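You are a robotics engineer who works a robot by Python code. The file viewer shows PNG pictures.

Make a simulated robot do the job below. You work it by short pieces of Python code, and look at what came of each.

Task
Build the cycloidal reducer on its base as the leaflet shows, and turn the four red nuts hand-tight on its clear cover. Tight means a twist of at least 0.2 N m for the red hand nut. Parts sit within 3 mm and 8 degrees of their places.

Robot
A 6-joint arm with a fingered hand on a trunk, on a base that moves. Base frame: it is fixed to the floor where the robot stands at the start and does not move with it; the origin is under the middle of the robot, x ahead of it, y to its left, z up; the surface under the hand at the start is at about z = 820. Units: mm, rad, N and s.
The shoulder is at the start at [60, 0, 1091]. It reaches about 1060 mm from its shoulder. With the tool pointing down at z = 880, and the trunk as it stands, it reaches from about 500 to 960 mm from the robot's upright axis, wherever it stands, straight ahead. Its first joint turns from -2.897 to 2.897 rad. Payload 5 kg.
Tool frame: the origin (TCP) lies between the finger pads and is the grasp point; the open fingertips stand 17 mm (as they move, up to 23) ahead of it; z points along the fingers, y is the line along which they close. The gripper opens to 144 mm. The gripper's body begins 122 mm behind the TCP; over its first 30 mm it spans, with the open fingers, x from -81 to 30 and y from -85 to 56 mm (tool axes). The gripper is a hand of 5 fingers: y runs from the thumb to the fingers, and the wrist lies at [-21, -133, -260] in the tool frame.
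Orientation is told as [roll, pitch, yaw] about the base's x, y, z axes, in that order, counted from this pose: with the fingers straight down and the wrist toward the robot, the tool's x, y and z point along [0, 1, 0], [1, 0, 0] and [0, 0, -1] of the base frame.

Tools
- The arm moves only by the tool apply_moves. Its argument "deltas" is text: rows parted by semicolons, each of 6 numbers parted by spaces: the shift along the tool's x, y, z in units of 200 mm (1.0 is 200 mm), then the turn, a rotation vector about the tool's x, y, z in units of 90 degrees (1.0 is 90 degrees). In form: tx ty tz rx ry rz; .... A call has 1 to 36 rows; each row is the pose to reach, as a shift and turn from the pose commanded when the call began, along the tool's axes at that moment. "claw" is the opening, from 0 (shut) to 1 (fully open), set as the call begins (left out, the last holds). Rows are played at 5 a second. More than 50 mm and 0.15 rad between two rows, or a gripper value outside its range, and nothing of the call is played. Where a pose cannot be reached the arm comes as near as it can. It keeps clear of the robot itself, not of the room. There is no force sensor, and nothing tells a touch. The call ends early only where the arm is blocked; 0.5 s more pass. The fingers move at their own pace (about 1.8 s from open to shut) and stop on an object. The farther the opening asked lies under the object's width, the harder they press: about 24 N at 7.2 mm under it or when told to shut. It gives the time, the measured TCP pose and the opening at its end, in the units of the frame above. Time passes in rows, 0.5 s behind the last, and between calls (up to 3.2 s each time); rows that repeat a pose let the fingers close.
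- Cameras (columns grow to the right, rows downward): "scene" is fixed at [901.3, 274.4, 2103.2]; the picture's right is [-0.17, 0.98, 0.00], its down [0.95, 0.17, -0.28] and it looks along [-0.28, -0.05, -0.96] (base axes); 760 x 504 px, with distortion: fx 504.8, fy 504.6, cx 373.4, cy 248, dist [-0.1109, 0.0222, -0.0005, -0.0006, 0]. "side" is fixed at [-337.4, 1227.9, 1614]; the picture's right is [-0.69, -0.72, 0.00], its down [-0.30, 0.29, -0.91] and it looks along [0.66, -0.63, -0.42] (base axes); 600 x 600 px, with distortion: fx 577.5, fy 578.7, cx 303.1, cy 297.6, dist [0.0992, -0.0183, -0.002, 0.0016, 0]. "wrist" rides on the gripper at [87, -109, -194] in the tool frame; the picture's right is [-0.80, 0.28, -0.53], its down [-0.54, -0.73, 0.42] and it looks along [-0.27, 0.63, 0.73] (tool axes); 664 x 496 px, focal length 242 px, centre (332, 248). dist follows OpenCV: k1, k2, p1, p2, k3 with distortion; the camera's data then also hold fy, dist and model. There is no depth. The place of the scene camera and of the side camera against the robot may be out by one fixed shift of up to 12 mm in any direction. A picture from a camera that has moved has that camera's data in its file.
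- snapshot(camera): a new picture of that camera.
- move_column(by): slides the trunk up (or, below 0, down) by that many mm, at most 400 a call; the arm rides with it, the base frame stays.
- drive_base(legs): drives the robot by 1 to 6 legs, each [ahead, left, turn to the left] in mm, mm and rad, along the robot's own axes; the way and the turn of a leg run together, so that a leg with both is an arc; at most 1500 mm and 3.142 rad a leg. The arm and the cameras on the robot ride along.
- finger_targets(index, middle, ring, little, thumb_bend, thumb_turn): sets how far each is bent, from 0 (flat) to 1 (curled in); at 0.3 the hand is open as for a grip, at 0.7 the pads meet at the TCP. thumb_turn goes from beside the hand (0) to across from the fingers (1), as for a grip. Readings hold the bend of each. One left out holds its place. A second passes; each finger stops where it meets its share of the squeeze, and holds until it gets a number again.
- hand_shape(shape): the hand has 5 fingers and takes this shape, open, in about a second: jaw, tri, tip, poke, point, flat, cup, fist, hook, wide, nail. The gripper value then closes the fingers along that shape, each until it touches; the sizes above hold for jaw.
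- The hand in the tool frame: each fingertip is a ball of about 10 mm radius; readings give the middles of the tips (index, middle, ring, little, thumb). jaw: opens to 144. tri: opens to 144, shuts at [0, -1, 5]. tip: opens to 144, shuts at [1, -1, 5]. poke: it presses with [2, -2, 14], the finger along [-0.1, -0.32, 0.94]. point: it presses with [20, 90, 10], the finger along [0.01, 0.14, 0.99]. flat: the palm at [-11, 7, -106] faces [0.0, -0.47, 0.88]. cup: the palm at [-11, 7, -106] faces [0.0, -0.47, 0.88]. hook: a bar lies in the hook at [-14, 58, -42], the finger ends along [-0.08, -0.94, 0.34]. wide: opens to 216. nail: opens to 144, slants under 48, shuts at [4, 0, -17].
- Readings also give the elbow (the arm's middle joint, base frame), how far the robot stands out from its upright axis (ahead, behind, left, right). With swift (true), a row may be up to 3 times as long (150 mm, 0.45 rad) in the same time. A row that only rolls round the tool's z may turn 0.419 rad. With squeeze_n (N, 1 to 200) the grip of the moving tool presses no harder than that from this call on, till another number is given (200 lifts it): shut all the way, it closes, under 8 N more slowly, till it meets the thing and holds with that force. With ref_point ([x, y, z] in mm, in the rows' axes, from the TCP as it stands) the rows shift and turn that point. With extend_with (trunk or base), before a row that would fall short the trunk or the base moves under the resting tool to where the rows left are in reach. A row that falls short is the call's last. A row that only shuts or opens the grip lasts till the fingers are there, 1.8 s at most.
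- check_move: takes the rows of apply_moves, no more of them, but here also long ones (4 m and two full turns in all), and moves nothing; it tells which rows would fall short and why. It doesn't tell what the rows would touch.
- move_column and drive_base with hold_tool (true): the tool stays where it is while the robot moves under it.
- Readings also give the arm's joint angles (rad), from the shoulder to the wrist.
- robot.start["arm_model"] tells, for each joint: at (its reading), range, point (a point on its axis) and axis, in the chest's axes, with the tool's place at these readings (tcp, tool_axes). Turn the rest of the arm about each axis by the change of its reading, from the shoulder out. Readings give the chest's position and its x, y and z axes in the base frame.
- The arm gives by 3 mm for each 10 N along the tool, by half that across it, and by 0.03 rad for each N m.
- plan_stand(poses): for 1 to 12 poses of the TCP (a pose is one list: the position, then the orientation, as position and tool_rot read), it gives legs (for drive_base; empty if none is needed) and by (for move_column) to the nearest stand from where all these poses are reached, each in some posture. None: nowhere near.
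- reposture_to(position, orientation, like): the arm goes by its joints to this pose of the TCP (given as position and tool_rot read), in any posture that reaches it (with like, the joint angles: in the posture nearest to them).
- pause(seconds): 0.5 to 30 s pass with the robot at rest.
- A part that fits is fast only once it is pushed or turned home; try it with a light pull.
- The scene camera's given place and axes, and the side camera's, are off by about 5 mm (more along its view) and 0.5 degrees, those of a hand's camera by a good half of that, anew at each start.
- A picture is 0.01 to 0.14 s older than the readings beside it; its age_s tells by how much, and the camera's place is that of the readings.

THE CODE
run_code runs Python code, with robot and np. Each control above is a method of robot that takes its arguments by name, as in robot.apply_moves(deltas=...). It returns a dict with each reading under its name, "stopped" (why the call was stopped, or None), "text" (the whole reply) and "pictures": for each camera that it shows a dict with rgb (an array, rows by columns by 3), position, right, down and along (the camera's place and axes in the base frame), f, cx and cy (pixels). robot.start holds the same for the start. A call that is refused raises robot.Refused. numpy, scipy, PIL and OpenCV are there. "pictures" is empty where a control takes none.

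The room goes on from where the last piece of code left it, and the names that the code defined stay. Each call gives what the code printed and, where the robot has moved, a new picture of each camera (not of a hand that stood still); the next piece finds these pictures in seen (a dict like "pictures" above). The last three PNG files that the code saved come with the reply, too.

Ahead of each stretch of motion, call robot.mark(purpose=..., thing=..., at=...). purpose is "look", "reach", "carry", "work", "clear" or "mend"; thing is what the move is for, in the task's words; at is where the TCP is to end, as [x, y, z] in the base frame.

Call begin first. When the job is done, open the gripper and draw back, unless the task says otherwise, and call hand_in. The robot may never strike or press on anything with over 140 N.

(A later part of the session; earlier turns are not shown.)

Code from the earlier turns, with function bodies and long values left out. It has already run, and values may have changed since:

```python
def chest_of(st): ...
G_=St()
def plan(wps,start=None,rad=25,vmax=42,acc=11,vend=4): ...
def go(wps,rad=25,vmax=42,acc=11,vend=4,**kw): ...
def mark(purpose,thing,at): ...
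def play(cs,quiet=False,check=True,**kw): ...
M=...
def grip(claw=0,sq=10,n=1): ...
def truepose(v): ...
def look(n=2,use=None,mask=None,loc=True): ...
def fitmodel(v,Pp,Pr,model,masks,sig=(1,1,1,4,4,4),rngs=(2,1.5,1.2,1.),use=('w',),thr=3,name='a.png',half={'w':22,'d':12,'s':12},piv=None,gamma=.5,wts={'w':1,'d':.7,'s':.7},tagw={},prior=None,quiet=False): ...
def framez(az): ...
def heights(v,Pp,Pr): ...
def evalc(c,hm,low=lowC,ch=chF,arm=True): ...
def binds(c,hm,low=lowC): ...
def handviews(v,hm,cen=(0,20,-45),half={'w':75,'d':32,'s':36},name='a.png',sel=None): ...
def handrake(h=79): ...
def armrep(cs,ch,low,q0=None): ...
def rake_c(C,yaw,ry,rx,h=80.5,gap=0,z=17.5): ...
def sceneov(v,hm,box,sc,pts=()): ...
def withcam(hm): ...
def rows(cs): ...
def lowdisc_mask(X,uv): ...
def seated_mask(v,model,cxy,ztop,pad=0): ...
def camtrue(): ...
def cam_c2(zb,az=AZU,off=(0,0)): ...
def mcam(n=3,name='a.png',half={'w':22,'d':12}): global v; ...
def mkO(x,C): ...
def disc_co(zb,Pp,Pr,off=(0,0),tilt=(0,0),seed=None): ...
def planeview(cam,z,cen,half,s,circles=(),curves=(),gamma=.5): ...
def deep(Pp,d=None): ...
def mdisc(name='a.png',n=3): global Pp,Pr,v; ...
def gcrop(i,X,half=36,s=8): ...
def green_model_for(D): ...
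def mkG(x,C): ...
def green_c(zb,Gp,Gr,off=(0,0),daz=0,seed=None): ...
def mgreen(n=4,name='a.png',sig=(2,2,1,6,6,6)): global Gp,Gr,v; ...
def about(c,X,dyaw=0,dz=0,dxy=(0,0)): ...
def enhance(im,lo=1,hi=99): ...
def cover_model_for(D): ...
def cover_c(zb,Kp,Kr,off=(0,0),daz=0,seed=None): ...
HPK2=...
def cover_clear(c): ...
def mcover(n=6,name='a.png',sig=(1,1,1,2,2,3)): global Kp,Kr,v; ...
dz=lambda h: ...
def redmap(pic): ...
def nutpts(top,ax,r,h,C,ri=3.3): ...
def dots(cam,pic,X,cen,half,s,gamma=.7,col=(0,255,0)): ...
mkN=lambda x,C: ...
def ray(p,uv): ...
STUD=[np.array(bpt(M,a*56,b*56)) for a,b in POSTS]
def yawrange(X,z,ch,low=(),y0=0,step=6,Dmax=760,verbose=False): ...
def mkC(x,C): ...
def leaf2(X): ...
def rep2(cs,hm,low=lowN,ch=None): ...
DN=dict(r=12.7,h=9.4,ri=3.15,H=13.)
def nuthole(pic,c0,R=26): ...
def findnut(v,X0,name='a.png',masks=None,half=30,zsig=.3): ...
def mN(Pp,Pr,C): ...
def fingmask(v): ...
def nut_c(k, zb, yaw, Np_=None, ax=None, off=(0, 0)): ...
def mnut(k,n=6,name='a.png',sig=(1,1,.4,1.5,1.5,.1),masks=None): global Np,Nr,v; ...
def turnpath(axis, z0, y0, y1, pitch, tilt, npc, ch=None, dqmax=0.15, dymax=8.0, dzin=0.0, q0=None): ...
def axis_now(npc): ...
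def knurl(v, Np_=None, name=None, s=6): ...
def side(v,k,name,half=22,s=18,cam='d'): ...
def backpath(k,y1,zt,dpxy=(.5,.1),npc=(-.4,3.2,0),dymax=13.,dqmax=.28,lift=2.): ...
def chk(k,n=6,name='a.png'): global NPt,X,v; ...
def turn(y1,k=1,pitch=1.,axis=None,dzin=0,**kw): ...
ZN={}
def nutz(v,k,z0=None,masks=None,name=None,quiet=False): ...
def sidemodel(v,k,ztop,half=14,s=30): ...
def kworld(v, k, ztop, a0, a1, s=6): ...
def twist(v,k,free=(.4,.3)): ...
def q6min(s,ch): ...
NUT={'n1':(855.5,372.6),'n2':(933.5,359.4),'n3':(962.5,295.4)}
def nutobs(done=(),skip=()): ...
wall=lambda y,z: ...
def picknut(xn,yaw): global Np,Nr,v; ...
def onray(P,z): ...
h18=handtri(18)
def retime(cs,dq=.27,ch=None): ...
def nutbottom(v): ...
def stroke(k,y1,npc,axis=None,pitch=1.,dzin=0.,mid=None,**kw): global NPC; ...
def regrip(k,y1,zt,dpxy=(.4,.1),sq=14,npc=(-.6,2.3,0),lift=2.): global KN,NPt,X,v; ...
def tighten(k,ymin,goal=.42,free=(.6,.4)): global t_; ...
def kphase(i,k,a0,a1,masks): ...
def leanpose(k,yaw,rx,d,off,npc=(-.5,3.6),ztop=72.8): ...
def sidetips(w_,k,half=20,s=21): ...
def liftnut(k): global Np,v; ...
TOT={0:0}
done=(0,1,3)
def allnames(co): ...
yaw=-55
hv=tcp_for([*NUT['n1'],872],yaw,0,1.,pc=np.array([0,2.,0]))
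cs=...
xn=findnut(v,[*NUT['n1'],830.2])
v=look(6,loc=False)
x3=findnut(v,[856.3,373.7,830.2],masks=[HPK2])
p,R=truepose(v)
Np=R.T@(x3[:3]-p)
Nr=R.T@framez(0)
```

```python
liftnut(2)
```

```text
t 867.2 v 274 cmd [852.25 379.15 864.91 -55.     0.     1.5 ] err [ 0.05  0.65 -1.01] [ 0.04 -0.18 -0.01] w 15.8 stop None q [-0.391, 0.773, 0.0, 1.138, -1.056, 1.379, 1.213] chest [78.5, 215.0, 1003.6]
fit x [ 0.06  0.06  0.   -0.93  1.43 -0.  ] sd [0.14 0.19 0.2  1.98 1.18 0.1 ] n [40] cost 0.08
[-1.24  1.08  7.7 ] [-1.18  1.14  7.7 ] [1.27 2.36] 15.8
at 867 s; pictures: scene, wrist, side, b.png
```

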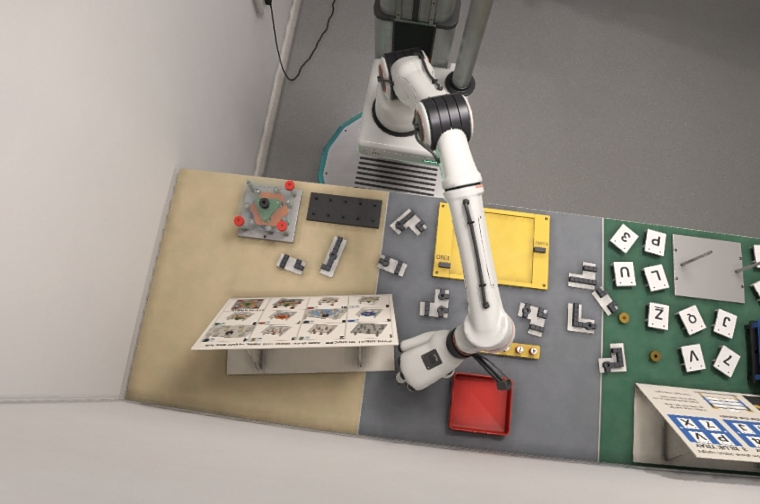

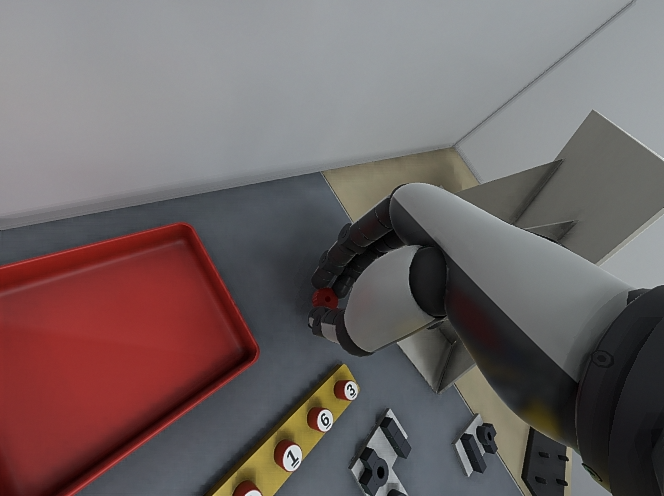

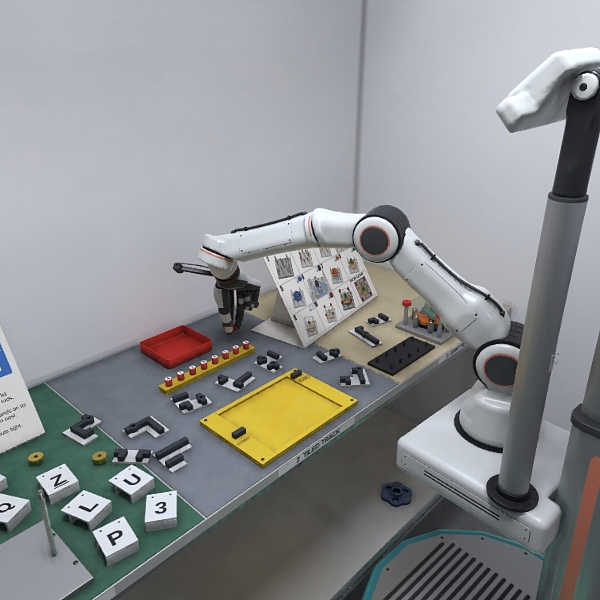

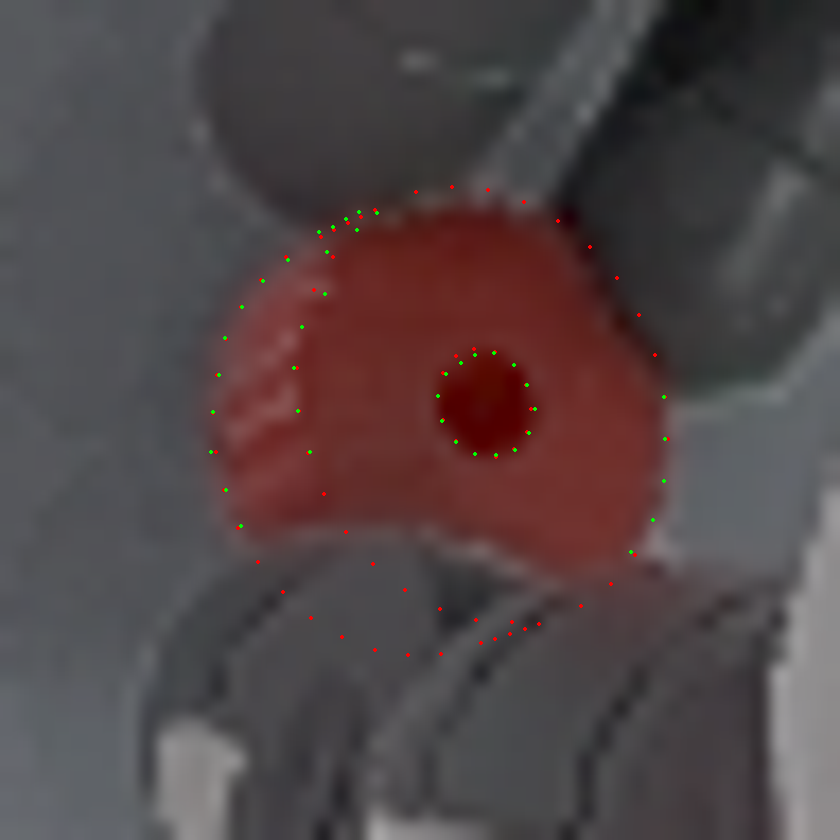

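```python
NUT.pop('n1');low=nutobs(done,())
ch=chest_of(G_.st);c0=G_.c.copy()
tg=nut_c(2,84,62);print(tg)
cs=retime(plan([[790,425,915,-52,0,1.],[665,460,950,-25,0,1.],[560,200,968,30,0,1.],tg+dz(30),tg],rad=[60,120,150,25,10]))
print(len(cs));Q=rep2(cs,h18,low)
print(np.array(cs).round()[:, :4].tolist())
print(yawrange(STUD[2],911,ch,step=1,Dmax=750))
```

```text
[ 453.46 -144.89  932.9    62.      0.15    1.43]
31
hand [31, 26, 24, 41, 59, 72, 81, 85, 85, 83, 79, 78, 81, 87, 94, 103, 113, 125, 138, 137, 103, 75, 61, 51, 51, 45, 45, 49, 41, 28, 21]
D [682, 674, 662, 640, 610, 584, 559, 533, 504, 475, 449, 429, 416, 408, 401, 397, 396, 397, 402, 412, 428, 447, 468, 492, 519, 545, 567, 584, 591, 589, 587]
arm [136, 153, 179, 213, 245, 267, 284, 296, 305, 312, 318, 324, 331, 338, 346, 355, 364, 373, 384, 394, 359, 317, 275, 234, 193, 155, 125, 102, 88, 84, 84]
max dq [0.13 0.11 0.   0.14 0.18 0.14 0.27] min [-0.56 -0.29  0.    1.16 -1.07  0.6  -2.85] max [1.05 0.75 0.   2.27 0.39 1.92 1.23]
[[846.0, 384.0, 870.0, -55.0], [833.0, 393.0, 880.0, -54.0], [813.0, 407.0, 896.0, -53.0], [782.0, 424.0, 913.0, -49.0], [749.0, 437.0, 926.0, -43.0], [723.0, 444.0, 934.0, -38.0], [701.0, 444.0, 940.0, -32.0], [681.0, 438.0, 945.0, -27.0], [663.0, 424.0, 949.0, -20.0], [646.0, 402.0, 953.0, -14.0], [631.0, 376.0, 956.0, -7.0], [620.0, 350.0, 958.0, -2.0], [611.0, 327.0, 959.0, 3.0], [603.0, 307.0, 961.0, 7.0], [596.0, 288.0, 962.0, 11.0], [588.0, 268.0, 963.0, 15.0], [579.0, 245.0, 964.0, 19.0], [570.0, 219.0, 965.0, 23.0], [559.0, 188.0, 966.0, 28.0], [546.0, 152.0, 966.0, 33.0], [534.0, 113.0, 966.0, 37.0], [521.0, 75.0, 966.0, 42.0], [509.0, 36.0, 966.0, 45.0], [497.0, -3.0, 965.0, 49.0], [485.0, -41.0, 964.0, 52.0], [474.0, -77.0, 964.0, 56.0], [465.0, -106.0, 963.0, 58.0], [459.0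, -128.0, 963.0, 60.0], [455.0, -141.0, 954.0, 62.0], [453.0, -145.0, 940.0, 62.0], [453.0, -145.0, 933.0, 62.0]]
[65, 'q7', -264, '']
at 867 s; pictures: none, as the robot has not moved
```

```python
mark('carry','red nut',tg)
play(cs)
Xb=mnut(2)
```

```text
t 874.4 v 275 cmd [ 453.46 -144.89  932.9    62.      0.15    1.43] err [-0.26  1.19 -1.4 ] [0.27 0.01 0.11] w 14.8 stop None q [1.049, 0.36, 0.0, 1.618, -0.079, 1.866, -2.841] chest [77.4, 212.4, 1002.9]
fit x [-0.6  -0.16  0.05  0.67  0.43 -0.  ] sd [0.18 0.26 0.38 1.28 0.99 0.1 ] n [38] cost 0.16
locate n 298 med 0.11 dp [ 0.39 -0.29  0.21] [-0.05 -0.04  0.04]
Np [-1.78  0.98  7.76] fit axis [0.27 0.77] bottom-stud [1.21 0.14] top-stud [1.21 0.08] zb 82.5 tilt [0.02 0.25] true-cmd [ 0.75  0.46 -1.42  0.15  0.1  -0.23]
at 874 s; pictures: scene, wrist, side, a.png
```

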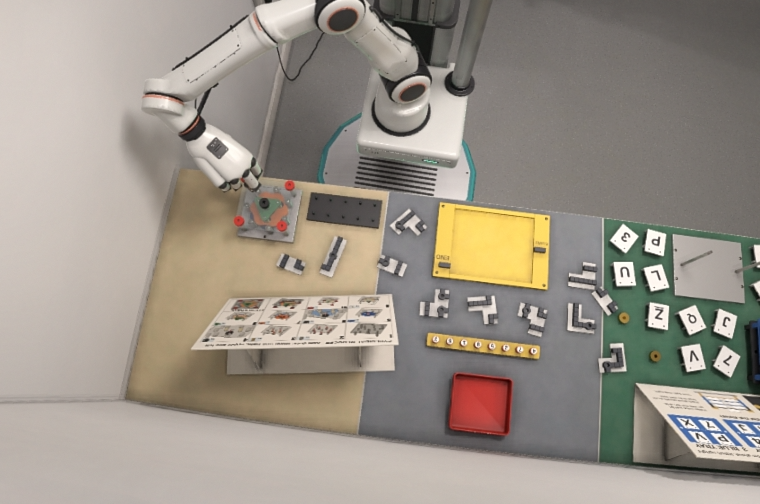

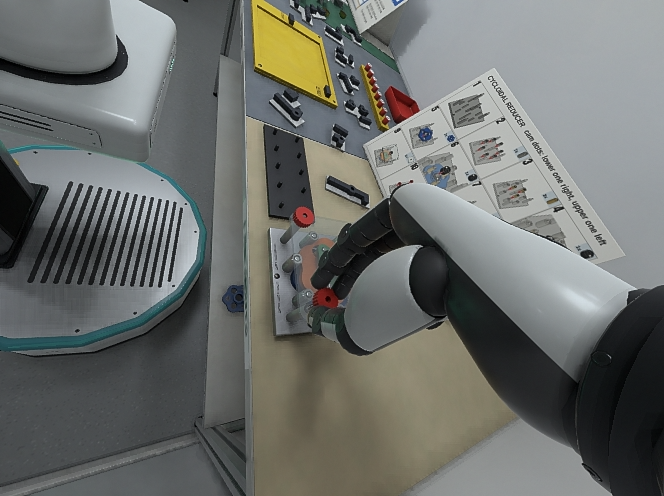

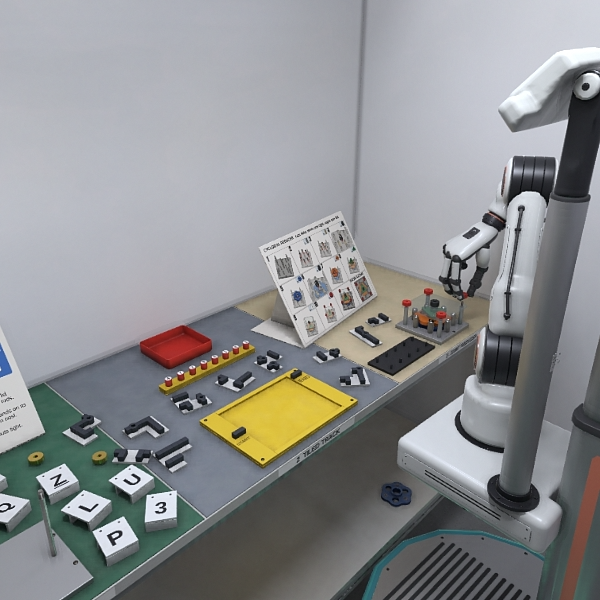

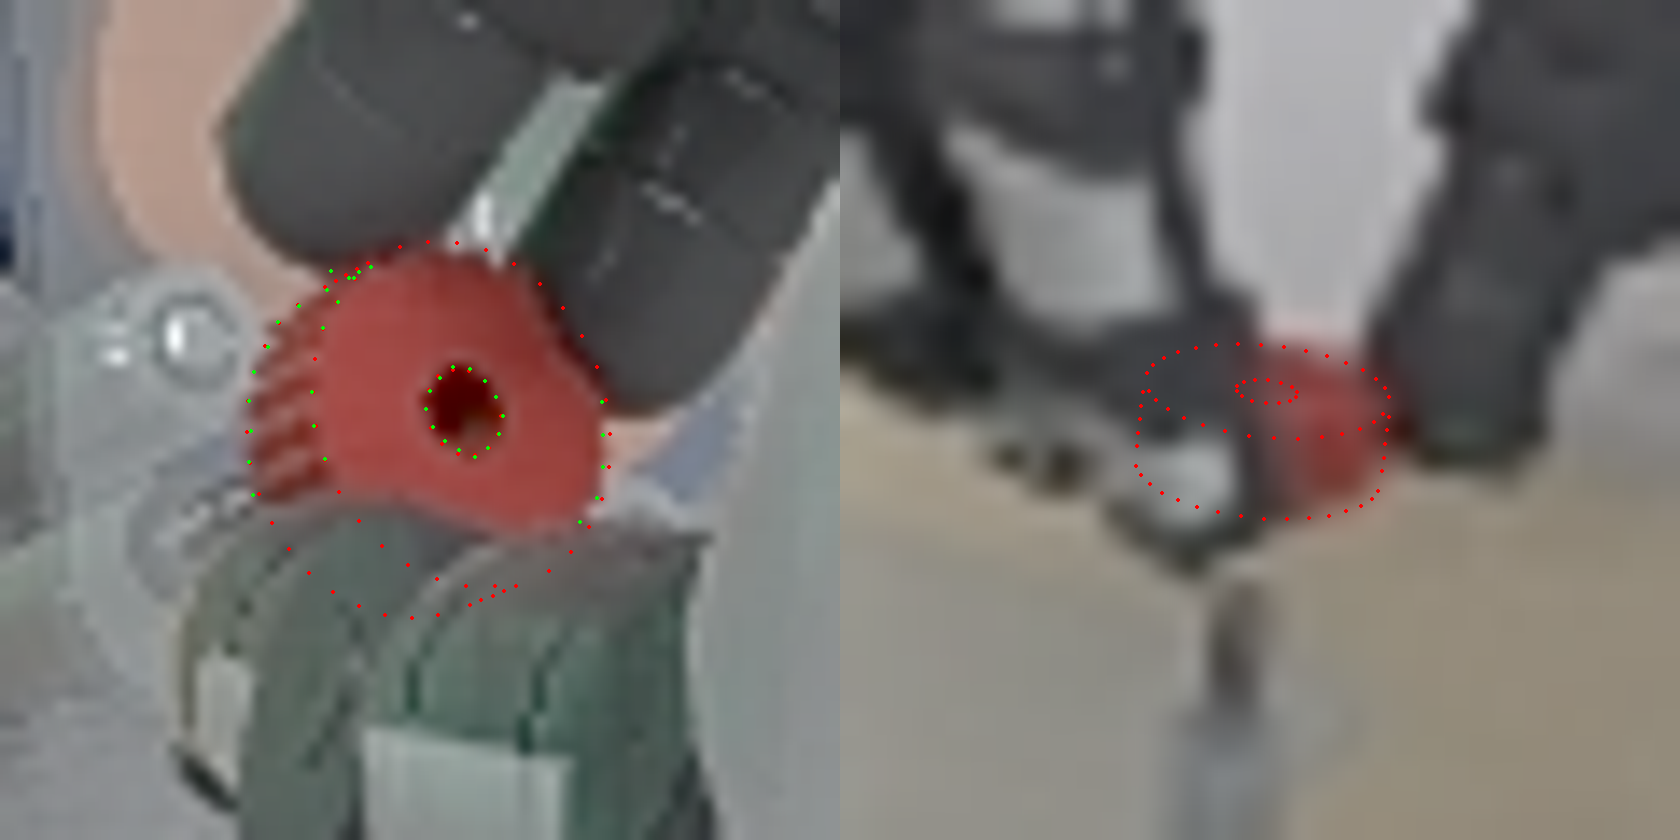

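```python
print(DN)
Np_t,Nr_t=fitmodel(v,Np,Nr,mN,{'w':[HPK2]},sig=(1,1,.4,10,10,.1),rngs=(1.5,1.2,1.),half={'w':20},thr=2,gamma=.6,name='a.png')
print(Np_t,np.degrees(Nr_t[:2,2]),np.degrees(Nr[:2,2]))
```

```text
{'r': 12.7, 'h': 9.4, 'ri': 3.15, 'H': 13.0}
fit x [-0.01  0.02  0.06  3.12  0.65 -0.  ] sd [0.19 0.26 0.38 2.12 1.29 0.1 ] n [38] cost 0.12
[-1.79  1.    7.81] [ 0.5  -1.69] [-0.15  1.43]
at 874 s; pictures: a.png
```

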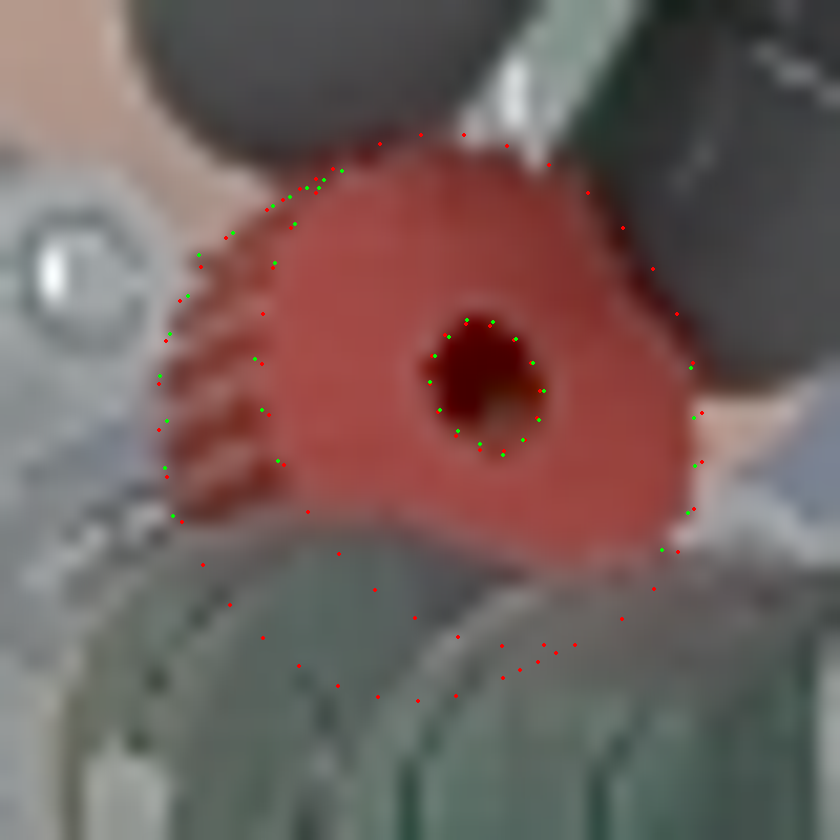

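```python
d=np.r_[(STUD[2]-Xb[:2])*.9,M['bz']+72.8-Xb[2],0,0,0]
mark('carry','red nut',G_.c+d)
go([G_.c+d*[1,1,.6,0,0,0],G_.c+d],vmax=11,acc=4,vend=2,rad=5)
Xb=mnut(2,sig=(1,1,.15,1.5,1.5,.1))
```

```text
t 875.3 v 276 cmd [ 452.37 -145.01  923.17   62.      0.15    1.43] err [-0.37  0.91 -1.27] [0.32 0.11 0.1 ] w 15.4 stop None q [1.051, 0.367, 0.0, 1.63, -0.068, 1.843, -2.841] chest [77.4, 212.4, 1002.9]
fit x [-0.49 -0.1   0.    0.44 -0.52  0.  ] sd [0.12 0.16 0.15 1.26 0.94 0.1 ] n [38] cost 0.12
locate n 295 med 0.12 dp [0.84 0.06 0.56] [-0.   -0.03  0.06]
Np [-2.27  0.89  7.76] fit axis [-0.67  0.99] bottom-stud [ 0.48 -0.23] top-stud [ 0.49 -0.29] zb 73.5 tilt [-0.02  0.25] true-cmd [ 0.74  0.53 -0.76  0.16  0.14 -0.21]
at 875 s; pictures: scene, wrist, side, a.png
```

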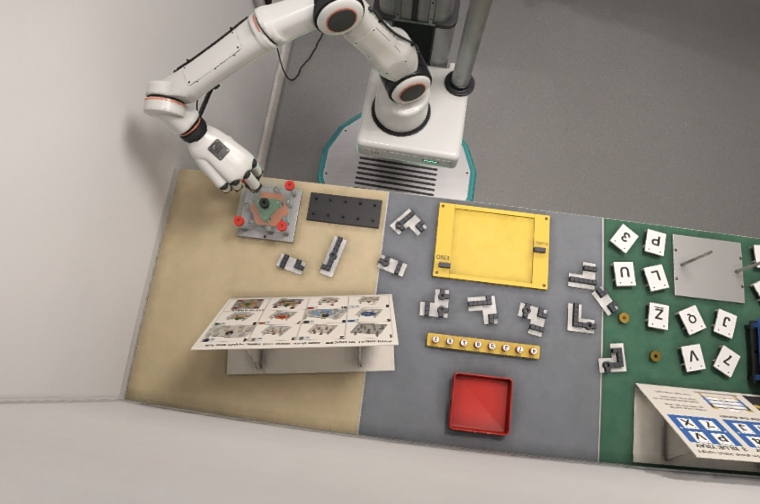

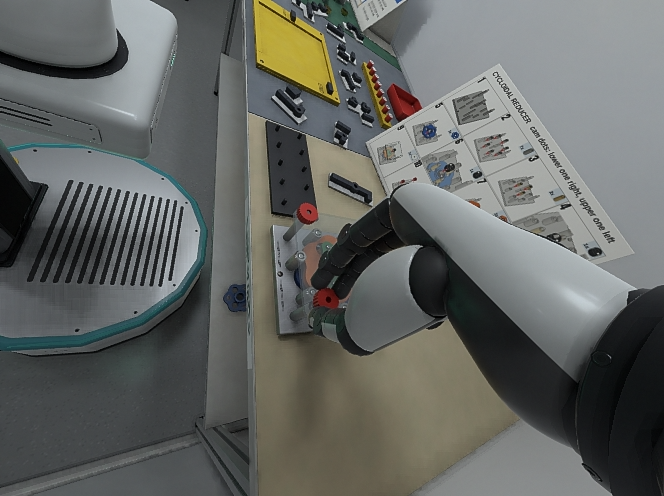

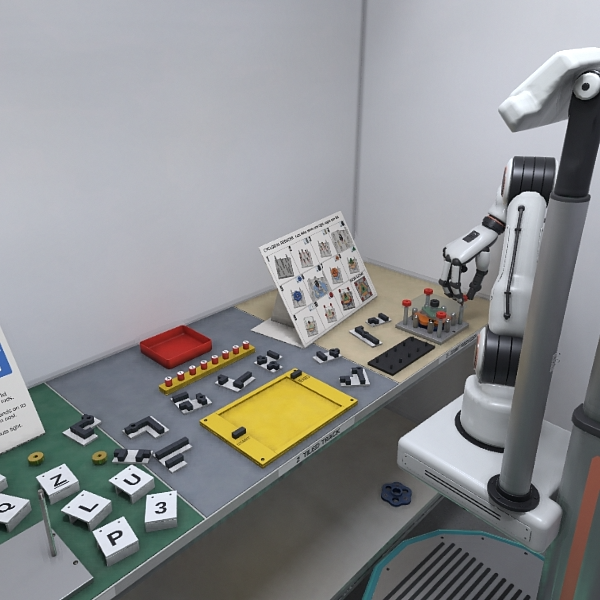

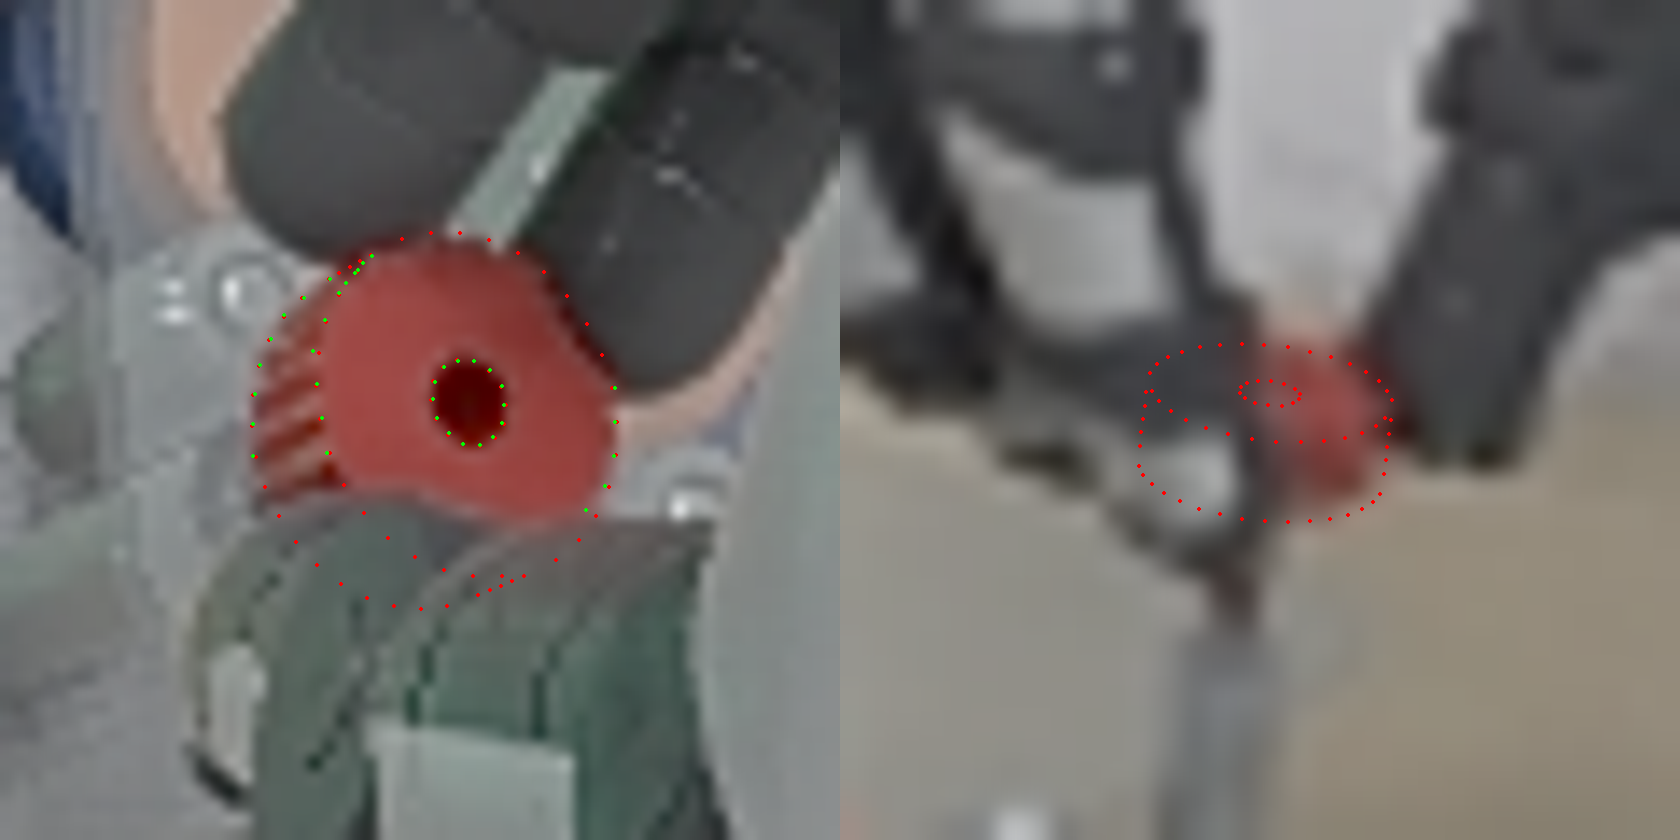

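```python
d=np.r_[(STUD[2]-Xb[:2])*1.0,-6.2,0,0,0]
mark('carry','red nut',G_.c+d)
c0=G_.c.copy()
play([c0+d*[1,1,.2,0,0,0],c0+d*[1,1,.55,0,0,0],c0+d*[1,1,.87,0,0,0],c0+d])
Xb=mnut(2,sig=(1,1,.3,1.5,1.5,.1))
ZN[2]=Xb[2]+13;X,NPt=nutz(v,2)
```

```text
t 876.5 v 277 cmd [ 451.88 -144.78  916.97   62.      0.15    1.43] err [ 0.92  1.38 -1.77] [0.27 0.01 0.11] w 16.6 stop None q [1.051, 0.37, 0.0, 1.641, -0.058, 1.824, -2.84] chest [77.4, 212.4, 1002.9]
fit x [-0.02  0.24  0.03  0.72 -0.35  0.  ] sd [0.15 0.21 0.29 1.25 0.95 0.1 ] n [38] cost 0.1
locate n 296 med 0.12 dp [0.02 0.13 0.27] [0.   0.01 0.07]
Np [-2.29  1.13  7.79] fit axis [-0.5   0.72] bottom-stud [0.33 0.42] top-stud [0.34 0.36] zb 66.8 tilt [-0.    0.25] true-cmd [ 0.93  0.74 -1.17  0.14  0.12 -0.22]
fit [ 455.17 -144.4   908.13] med 0.28 [39]
v 278 yaw 62 nut top 80.40 miss [-0.03  0.08] in tool [-2.09  0.7   7.21] true-cmd [ 0.93  0.74 -1.17  0.14  0.12 -0.22]
at 876 s; pictures: scene, wrist, side, a.png
```

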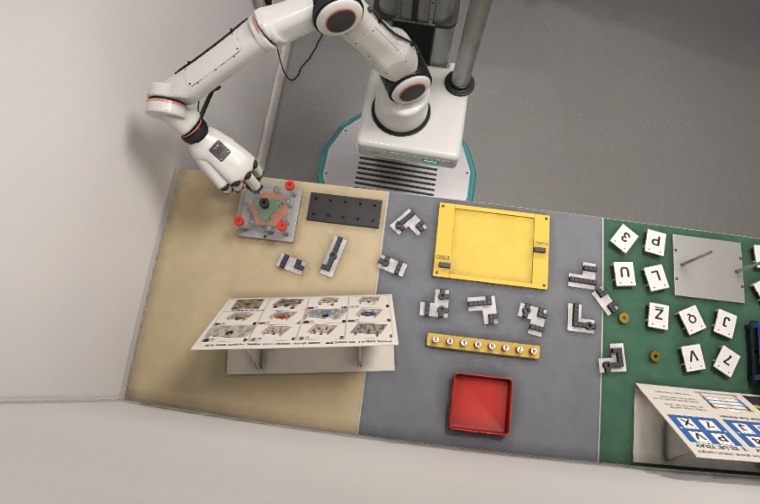

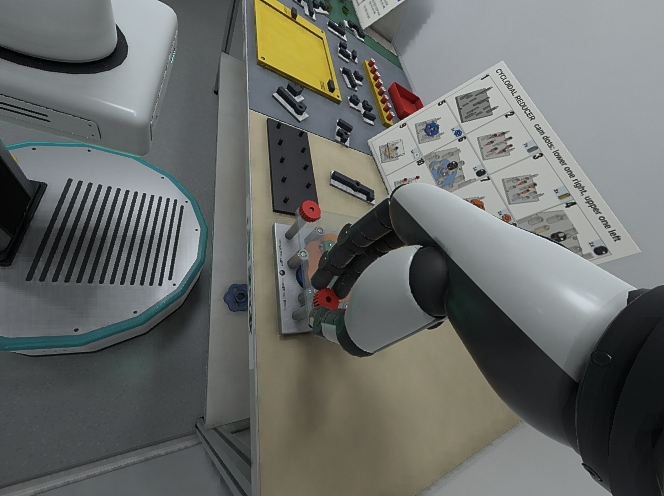

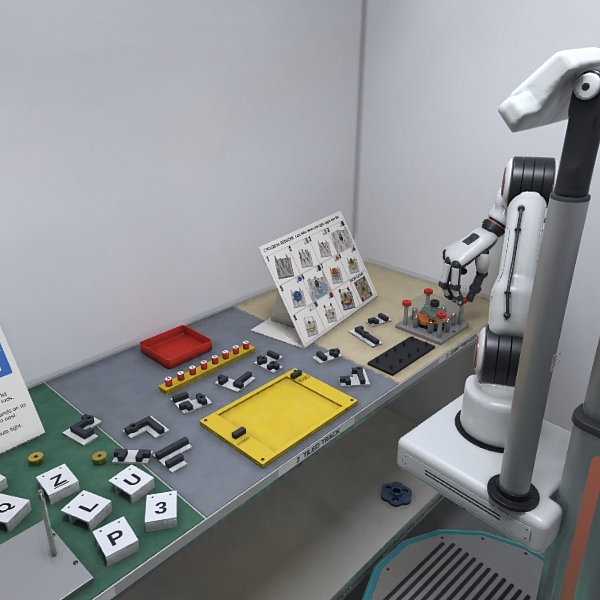

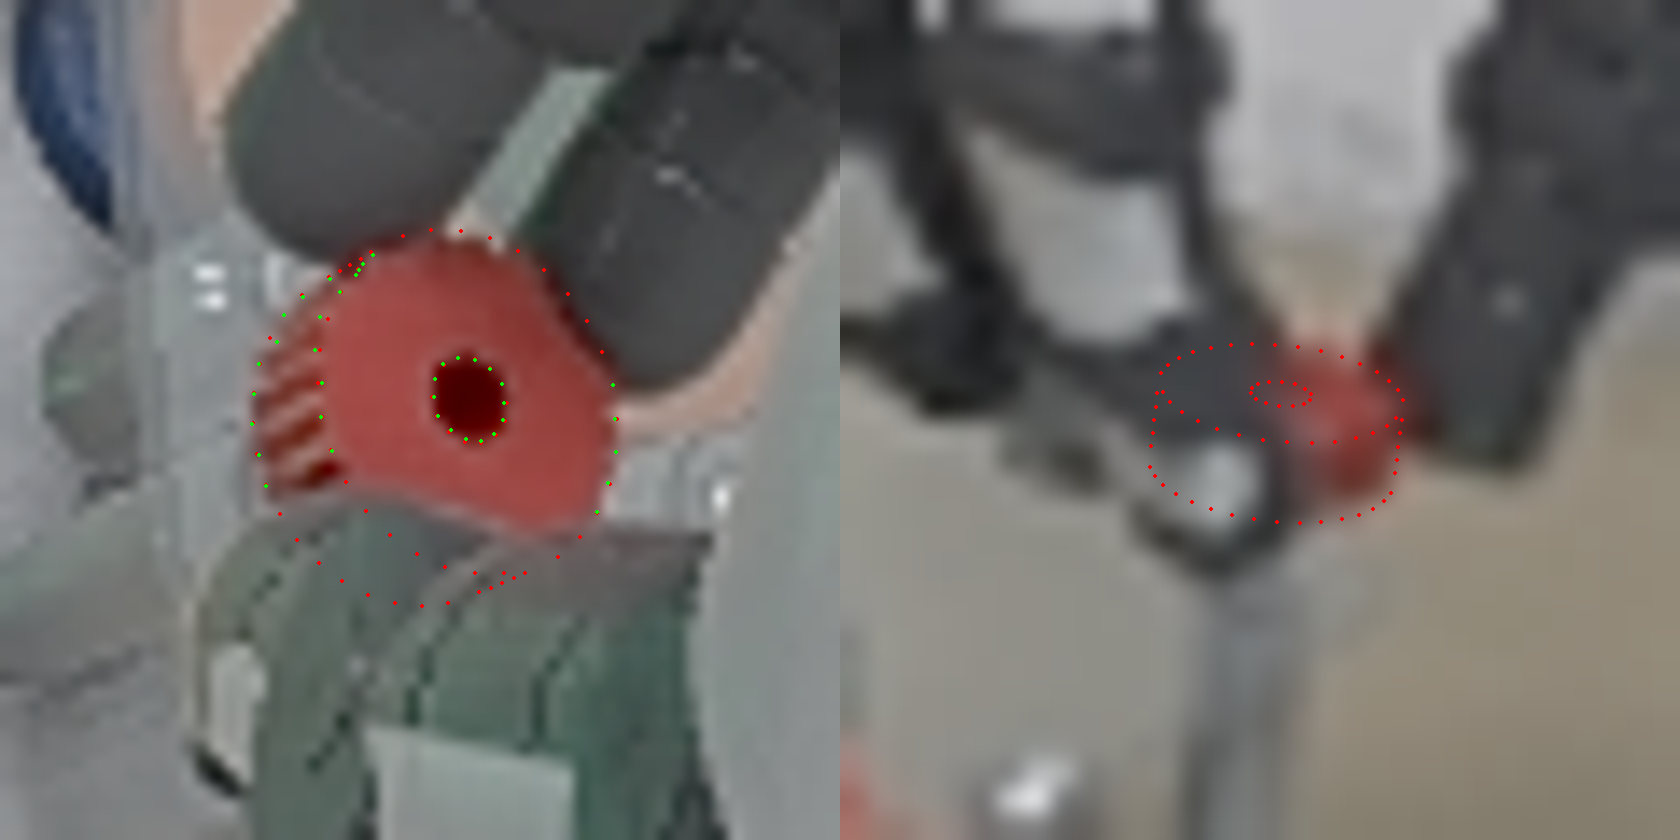

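```python
d=np.r_[-.1,-.1,-4.2,0,0,0];c0=G_.c.copy()
mark('carry','red nut',c0+d)
play([c0+d*.4,c0+d*.8,c0+d])
KN=[];ZN[2]=M['bz']+77.3;chk(2)
```

```text
t 877.3 v 278 cmd [ 451.78 -144.88  912.77   62.      0.15    1.43] err [ 0.52 -0.02 -1.27] [0.27 0.01 0.11] w 16.8 stop None q [1.051, 0.375, 0.0, 1.644, -0.054, 1.817, -2.841] chest [77.3, 212.4, 1002.9]
locate n 291 med 0.11 dp [0.33 0.58 0.89] [ 0.02 -0.03  0.03]
fit [ 455.06 -144.61  905.17] med 0.26 [38]
v 279 yaw 62 nut top 77.17 miss [ 0.03 -0.06] in tool [-2.16  0.82  7.46] true-cmd [ 0.98  0.62  0.04  0.14  0.1  -0.25]
[[11.4, 14.5, 5.8], [-12.9, 18.6, 5.1]] [-0.4, -21.0, 4.4] [0.67, 0.66, 1.0, 1.0, 0.64, 1.0]
at 877 s; pictures: scene, wrist, side, a.png, c.png
```

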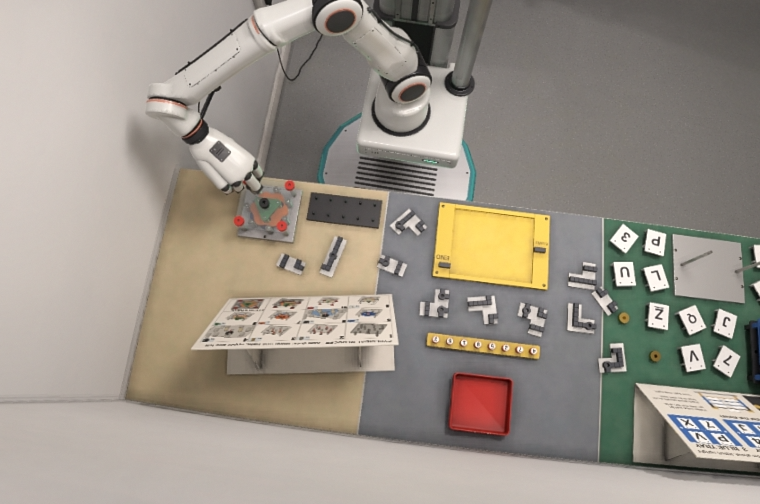

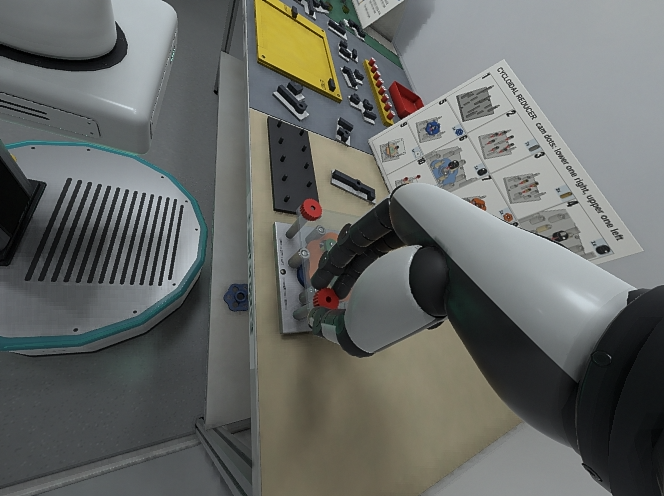

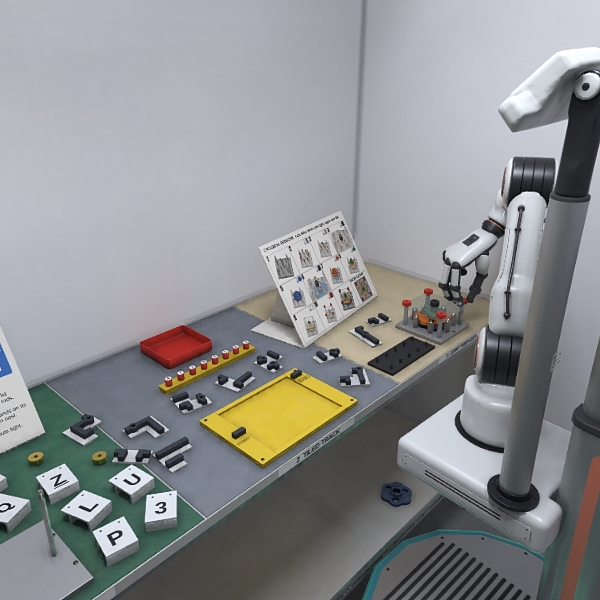

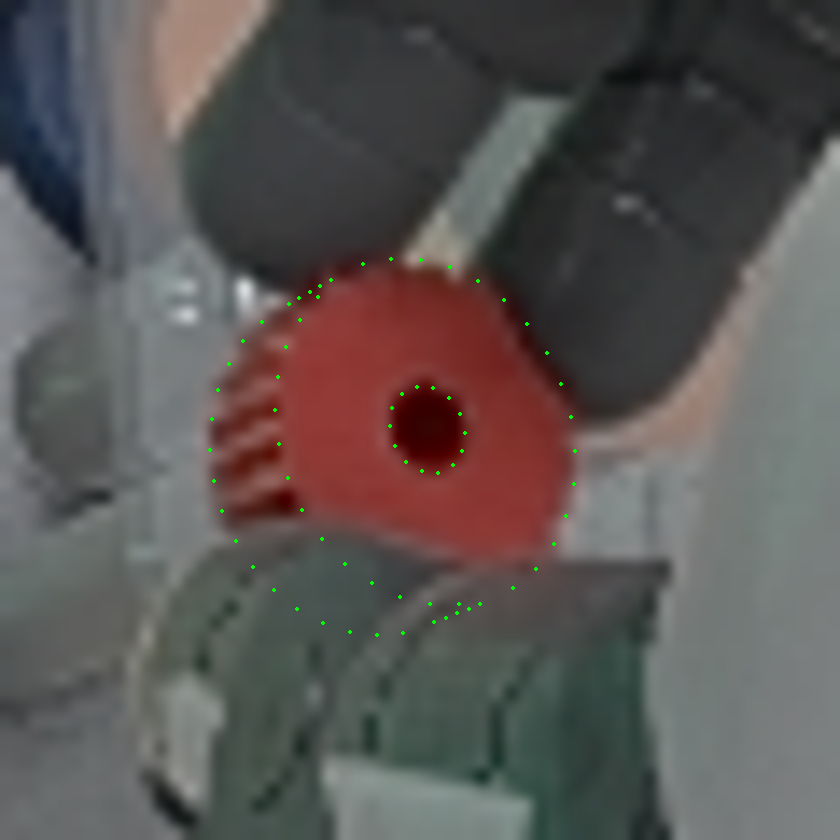

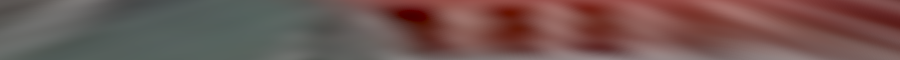

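```python
mark('work','red nut',G_.c)
TOT[2]=0;y0_=G_.c[3]
stroke(2,-262,(-1.8,1.1,7.3),axis=STUD[2]-[.7,.5],claw=0,squeeze_n=14)
TOT[2]+=y0_-G_.c[3];print(TOT)
```

```text
rows 29 q min [ 0.67 -0.17  0.    1.64 -0.95  0.46 -2.84] max [1.12 0.37 0.   2.29 0.51 1.81 1.14]
t 883.3 v 279 cmd [ 455.97 -144.12  912.36  -88.      0.15    1.43] err [0.03 0.82 0.44] [-0.28 -0.31 -0.07] w 15.0 stop None q [0.667, -0.105, 0.0, 2.232, -0.958, 0.836, 1.152] chest [77.5, 212.9, 1002.9]
rows 25 q min [ 0.57 -0.1   0.    1.42 -1.08  0.84  1.14] max [ 0.94  0.52  0.    2.23 -0.47  2.28  2.85]
t 888.5 v 279 cmd [ 452.59 -146.25  911.87 -262.      0.15    1.43] err [-0.89  0.35 -0.97] [ 0.23 -0.01 -0.02] w 15.0 stop None q [0.937, 0.497, 0.0, 1.466, -0.468, 2.159, 2.854] chest [77.1, 212.4, 1002.9]
locate n 152 med 0.13 dp [ 0.64  0.45 -0.43] [-0.08 -0.05  0.14]
fit [ 454.74 -144.6   904.22] med 0.32 [39]
v 280 yaw -262 nut top 75.91 miss [-0.13  0.08] in tool [-2.5   0.79  6.99] true-cmd [-0.17  0.76 -0.78  0.04 -0.   -0.17]
[[12.0, 13.9, 5.6], [-11.9, 19.0, 6.0]] [0.2, -19.4, 4.4] [0.67, 0.65, 1.0, 1.0, 0.65, 1.0]
{0: np.float64(1307.0), 2: np.float64(324.0)}
at 888 s; pictures: scene, wrist, side, a.png, c.png
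```

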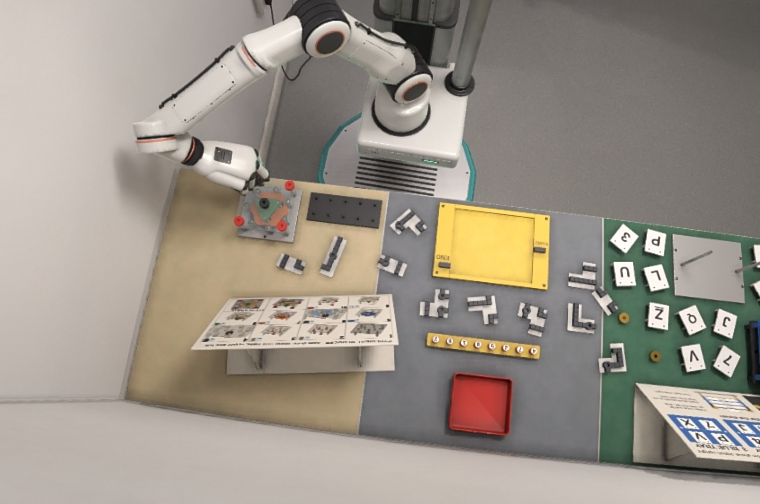

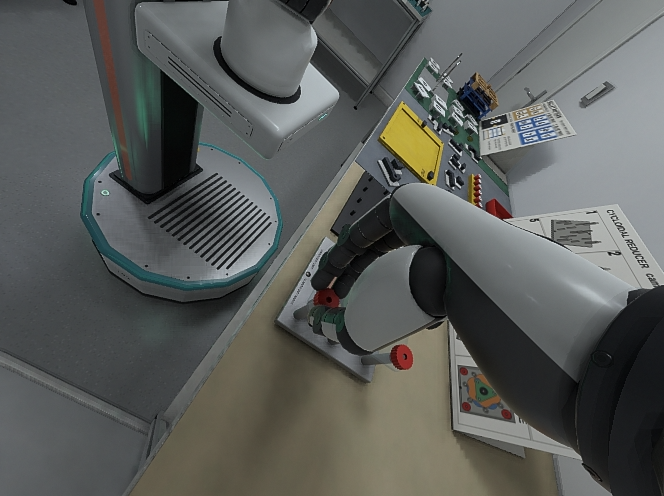

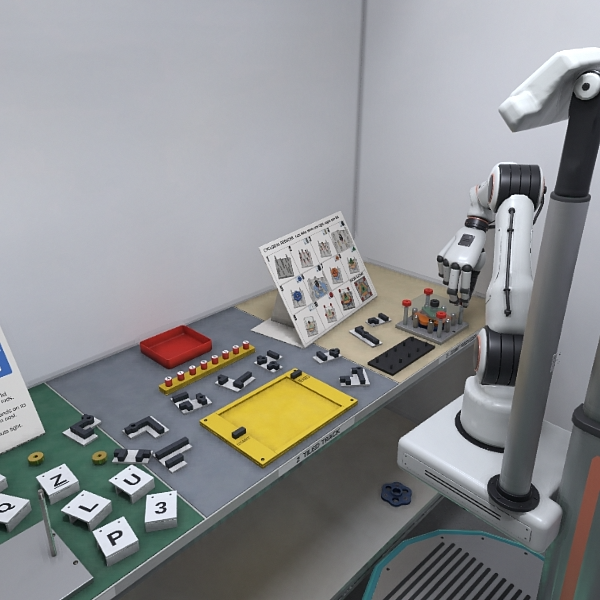

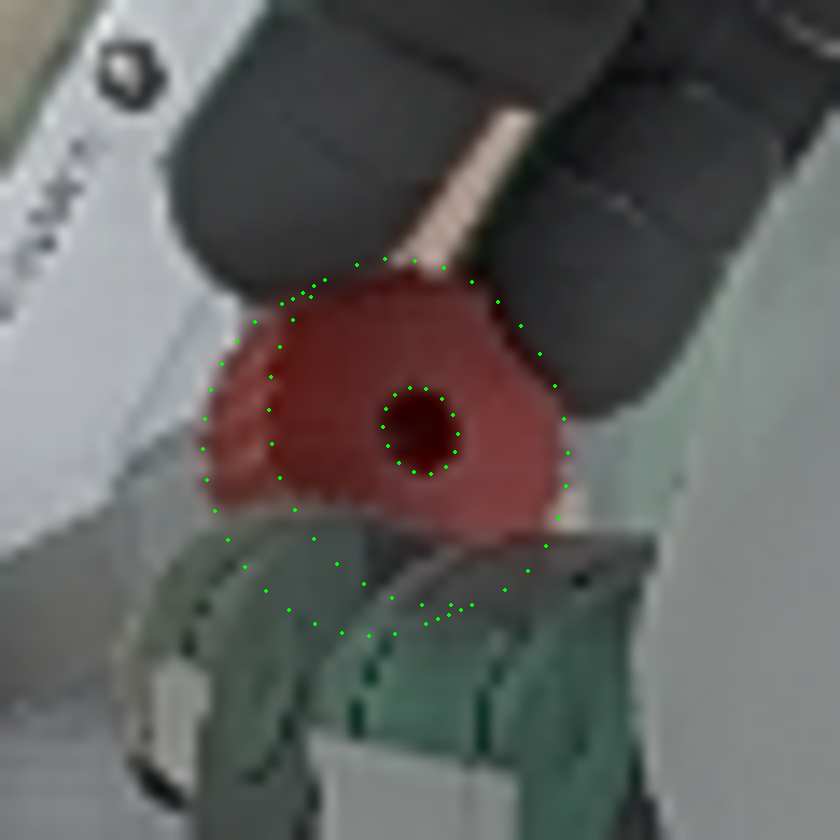

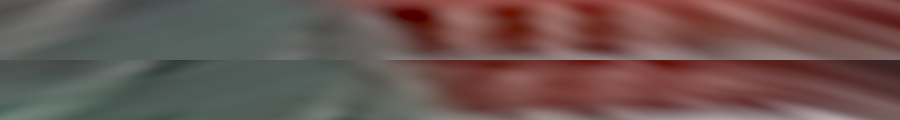

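```python
regrip(2,63,912.4,dpxy=(.8,.55))
y0_=G_.c[3]
stroke(2,-262,(-.5,2.3,7.),axis=STUD[2]-[.6,.55])
TOT[2]+=y0_-G_.c[3];print(TOT)
```

```text
t 890.2 v 280 cmd [ 452.59 -146.25  911.87 -262.      0.15    1.43] err [ 0.21  0.35 -0.77] [ 0.2  -0.18  0.1 ] w 40.1 stop None q [0.937, 0.497, 0.0, 1.468, -0.464, 2.154, 2.854] chest [77.5, 212.4, 1002.9]
rows 33 q min [ 0.56 -0.19  0.    1.4  -1.11  0.43 -2.83] max [1.13 0.54 0.   2.31 0.55 2.34 2.78]
t 897.3 v 280 cmd [ 452.55 -146.92  912.4    63.      0.      0.  ] err [ 0.65  1.42 -1.4 ] [-0.2   0.1   0.08] w 40.1 stop None q [1.058, 0.393, 0.0, 1.625, -0.059, 1.843, -2.876] chest [77.4, 212.4, 1002.9]
locate n 288 med 0.11 dp [ 0.67 -0.47  0.61] [-0.    0.02  0.08]
fit [ 455.01 -144.4   904.33] med 0.4 [64]
v 281 yaw 63 nut top 76.39 miss [-0.06  0.13] in tool [0.12 2.4  7.23] true-cmd [ 1.35  0.28 -0.6   0.16 -0.04  0.16]
t 899.0 v 281 cmd [ 452.55 -146.92  912.4    63.      0.      0.  ] err [ 0.75  1.92 -1.6 ] [-0.1   0.18  0.03] w 17.2 stop None q [1.056, 0.393, 0.0, 1.627, -0.059, 1.843, -2.873] chest [77.4, 212.5, 1002.9]
[11.7, 18.1, 4.9] [-0.2, -19.8, 4.8]
rows 30 q min [ 0.66 -0.19  0.    1.62 -1.    0.42 -2.88] max [1.14 0.4  0.   2.32 0.56 1.85 1.18]
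t 905.5 v 281 cmd [ 454.73 -142.83  911.98  -87.5     0.      0.  ] err [ 1.07  0.33 -1.08] [-0.22 -0.18 -0.1 ] w 18.0 stop None q [0.653, -0.115, 0.0, 2.255, -1.005, 0.829, 1.199] chest [77.2, 212.8, 1002.9]
rows 25 q min [ 0.55 -0.11  0.    1.39 -1.1   0.83  1.18] max [ 0.94  0.55  0.    2.25 -0.48  2.34  2.83]
t 910.9 v 281 cmd [ 454.15 -147.49  911.5  -262.      0.      0.  ] err [-1.05  1.39  0.1 ] [-0.21  0.26 -0.08] w 17.1 stop None q [0.937, 0.518, 0.0, 1.44, -0.48, 2.192, 2.836] chest [77.3, 212.4, 1002.9]
locate n 155 med 0.14 dp [ 0.5   0.36 -0.53] [-0.03 -0.07 -0.02]
fit [ 455.07 -144.49  902.95] med 0.3 [41]
v 282 yaw -262 nut top 75.02 miss [ 0.06 -0.04] in tool [-0.17  1.62  7.49] true-cmd [ 0.91  1.25 -0.81 -0.09  0.18  0.17]
[[13.9, 17.5, 5.0], [-13.6, 17.8, 5.6]] [0.1, -19.7, 4.1] [0.66, 0.66, 1.0, 1.0, 0.65, 1.0]
{0: np.float64(1307.0), 2: np.float64(649.0)}
at 911 s; pictures: scene, wrist, side, b.png, a.png, c.png
```

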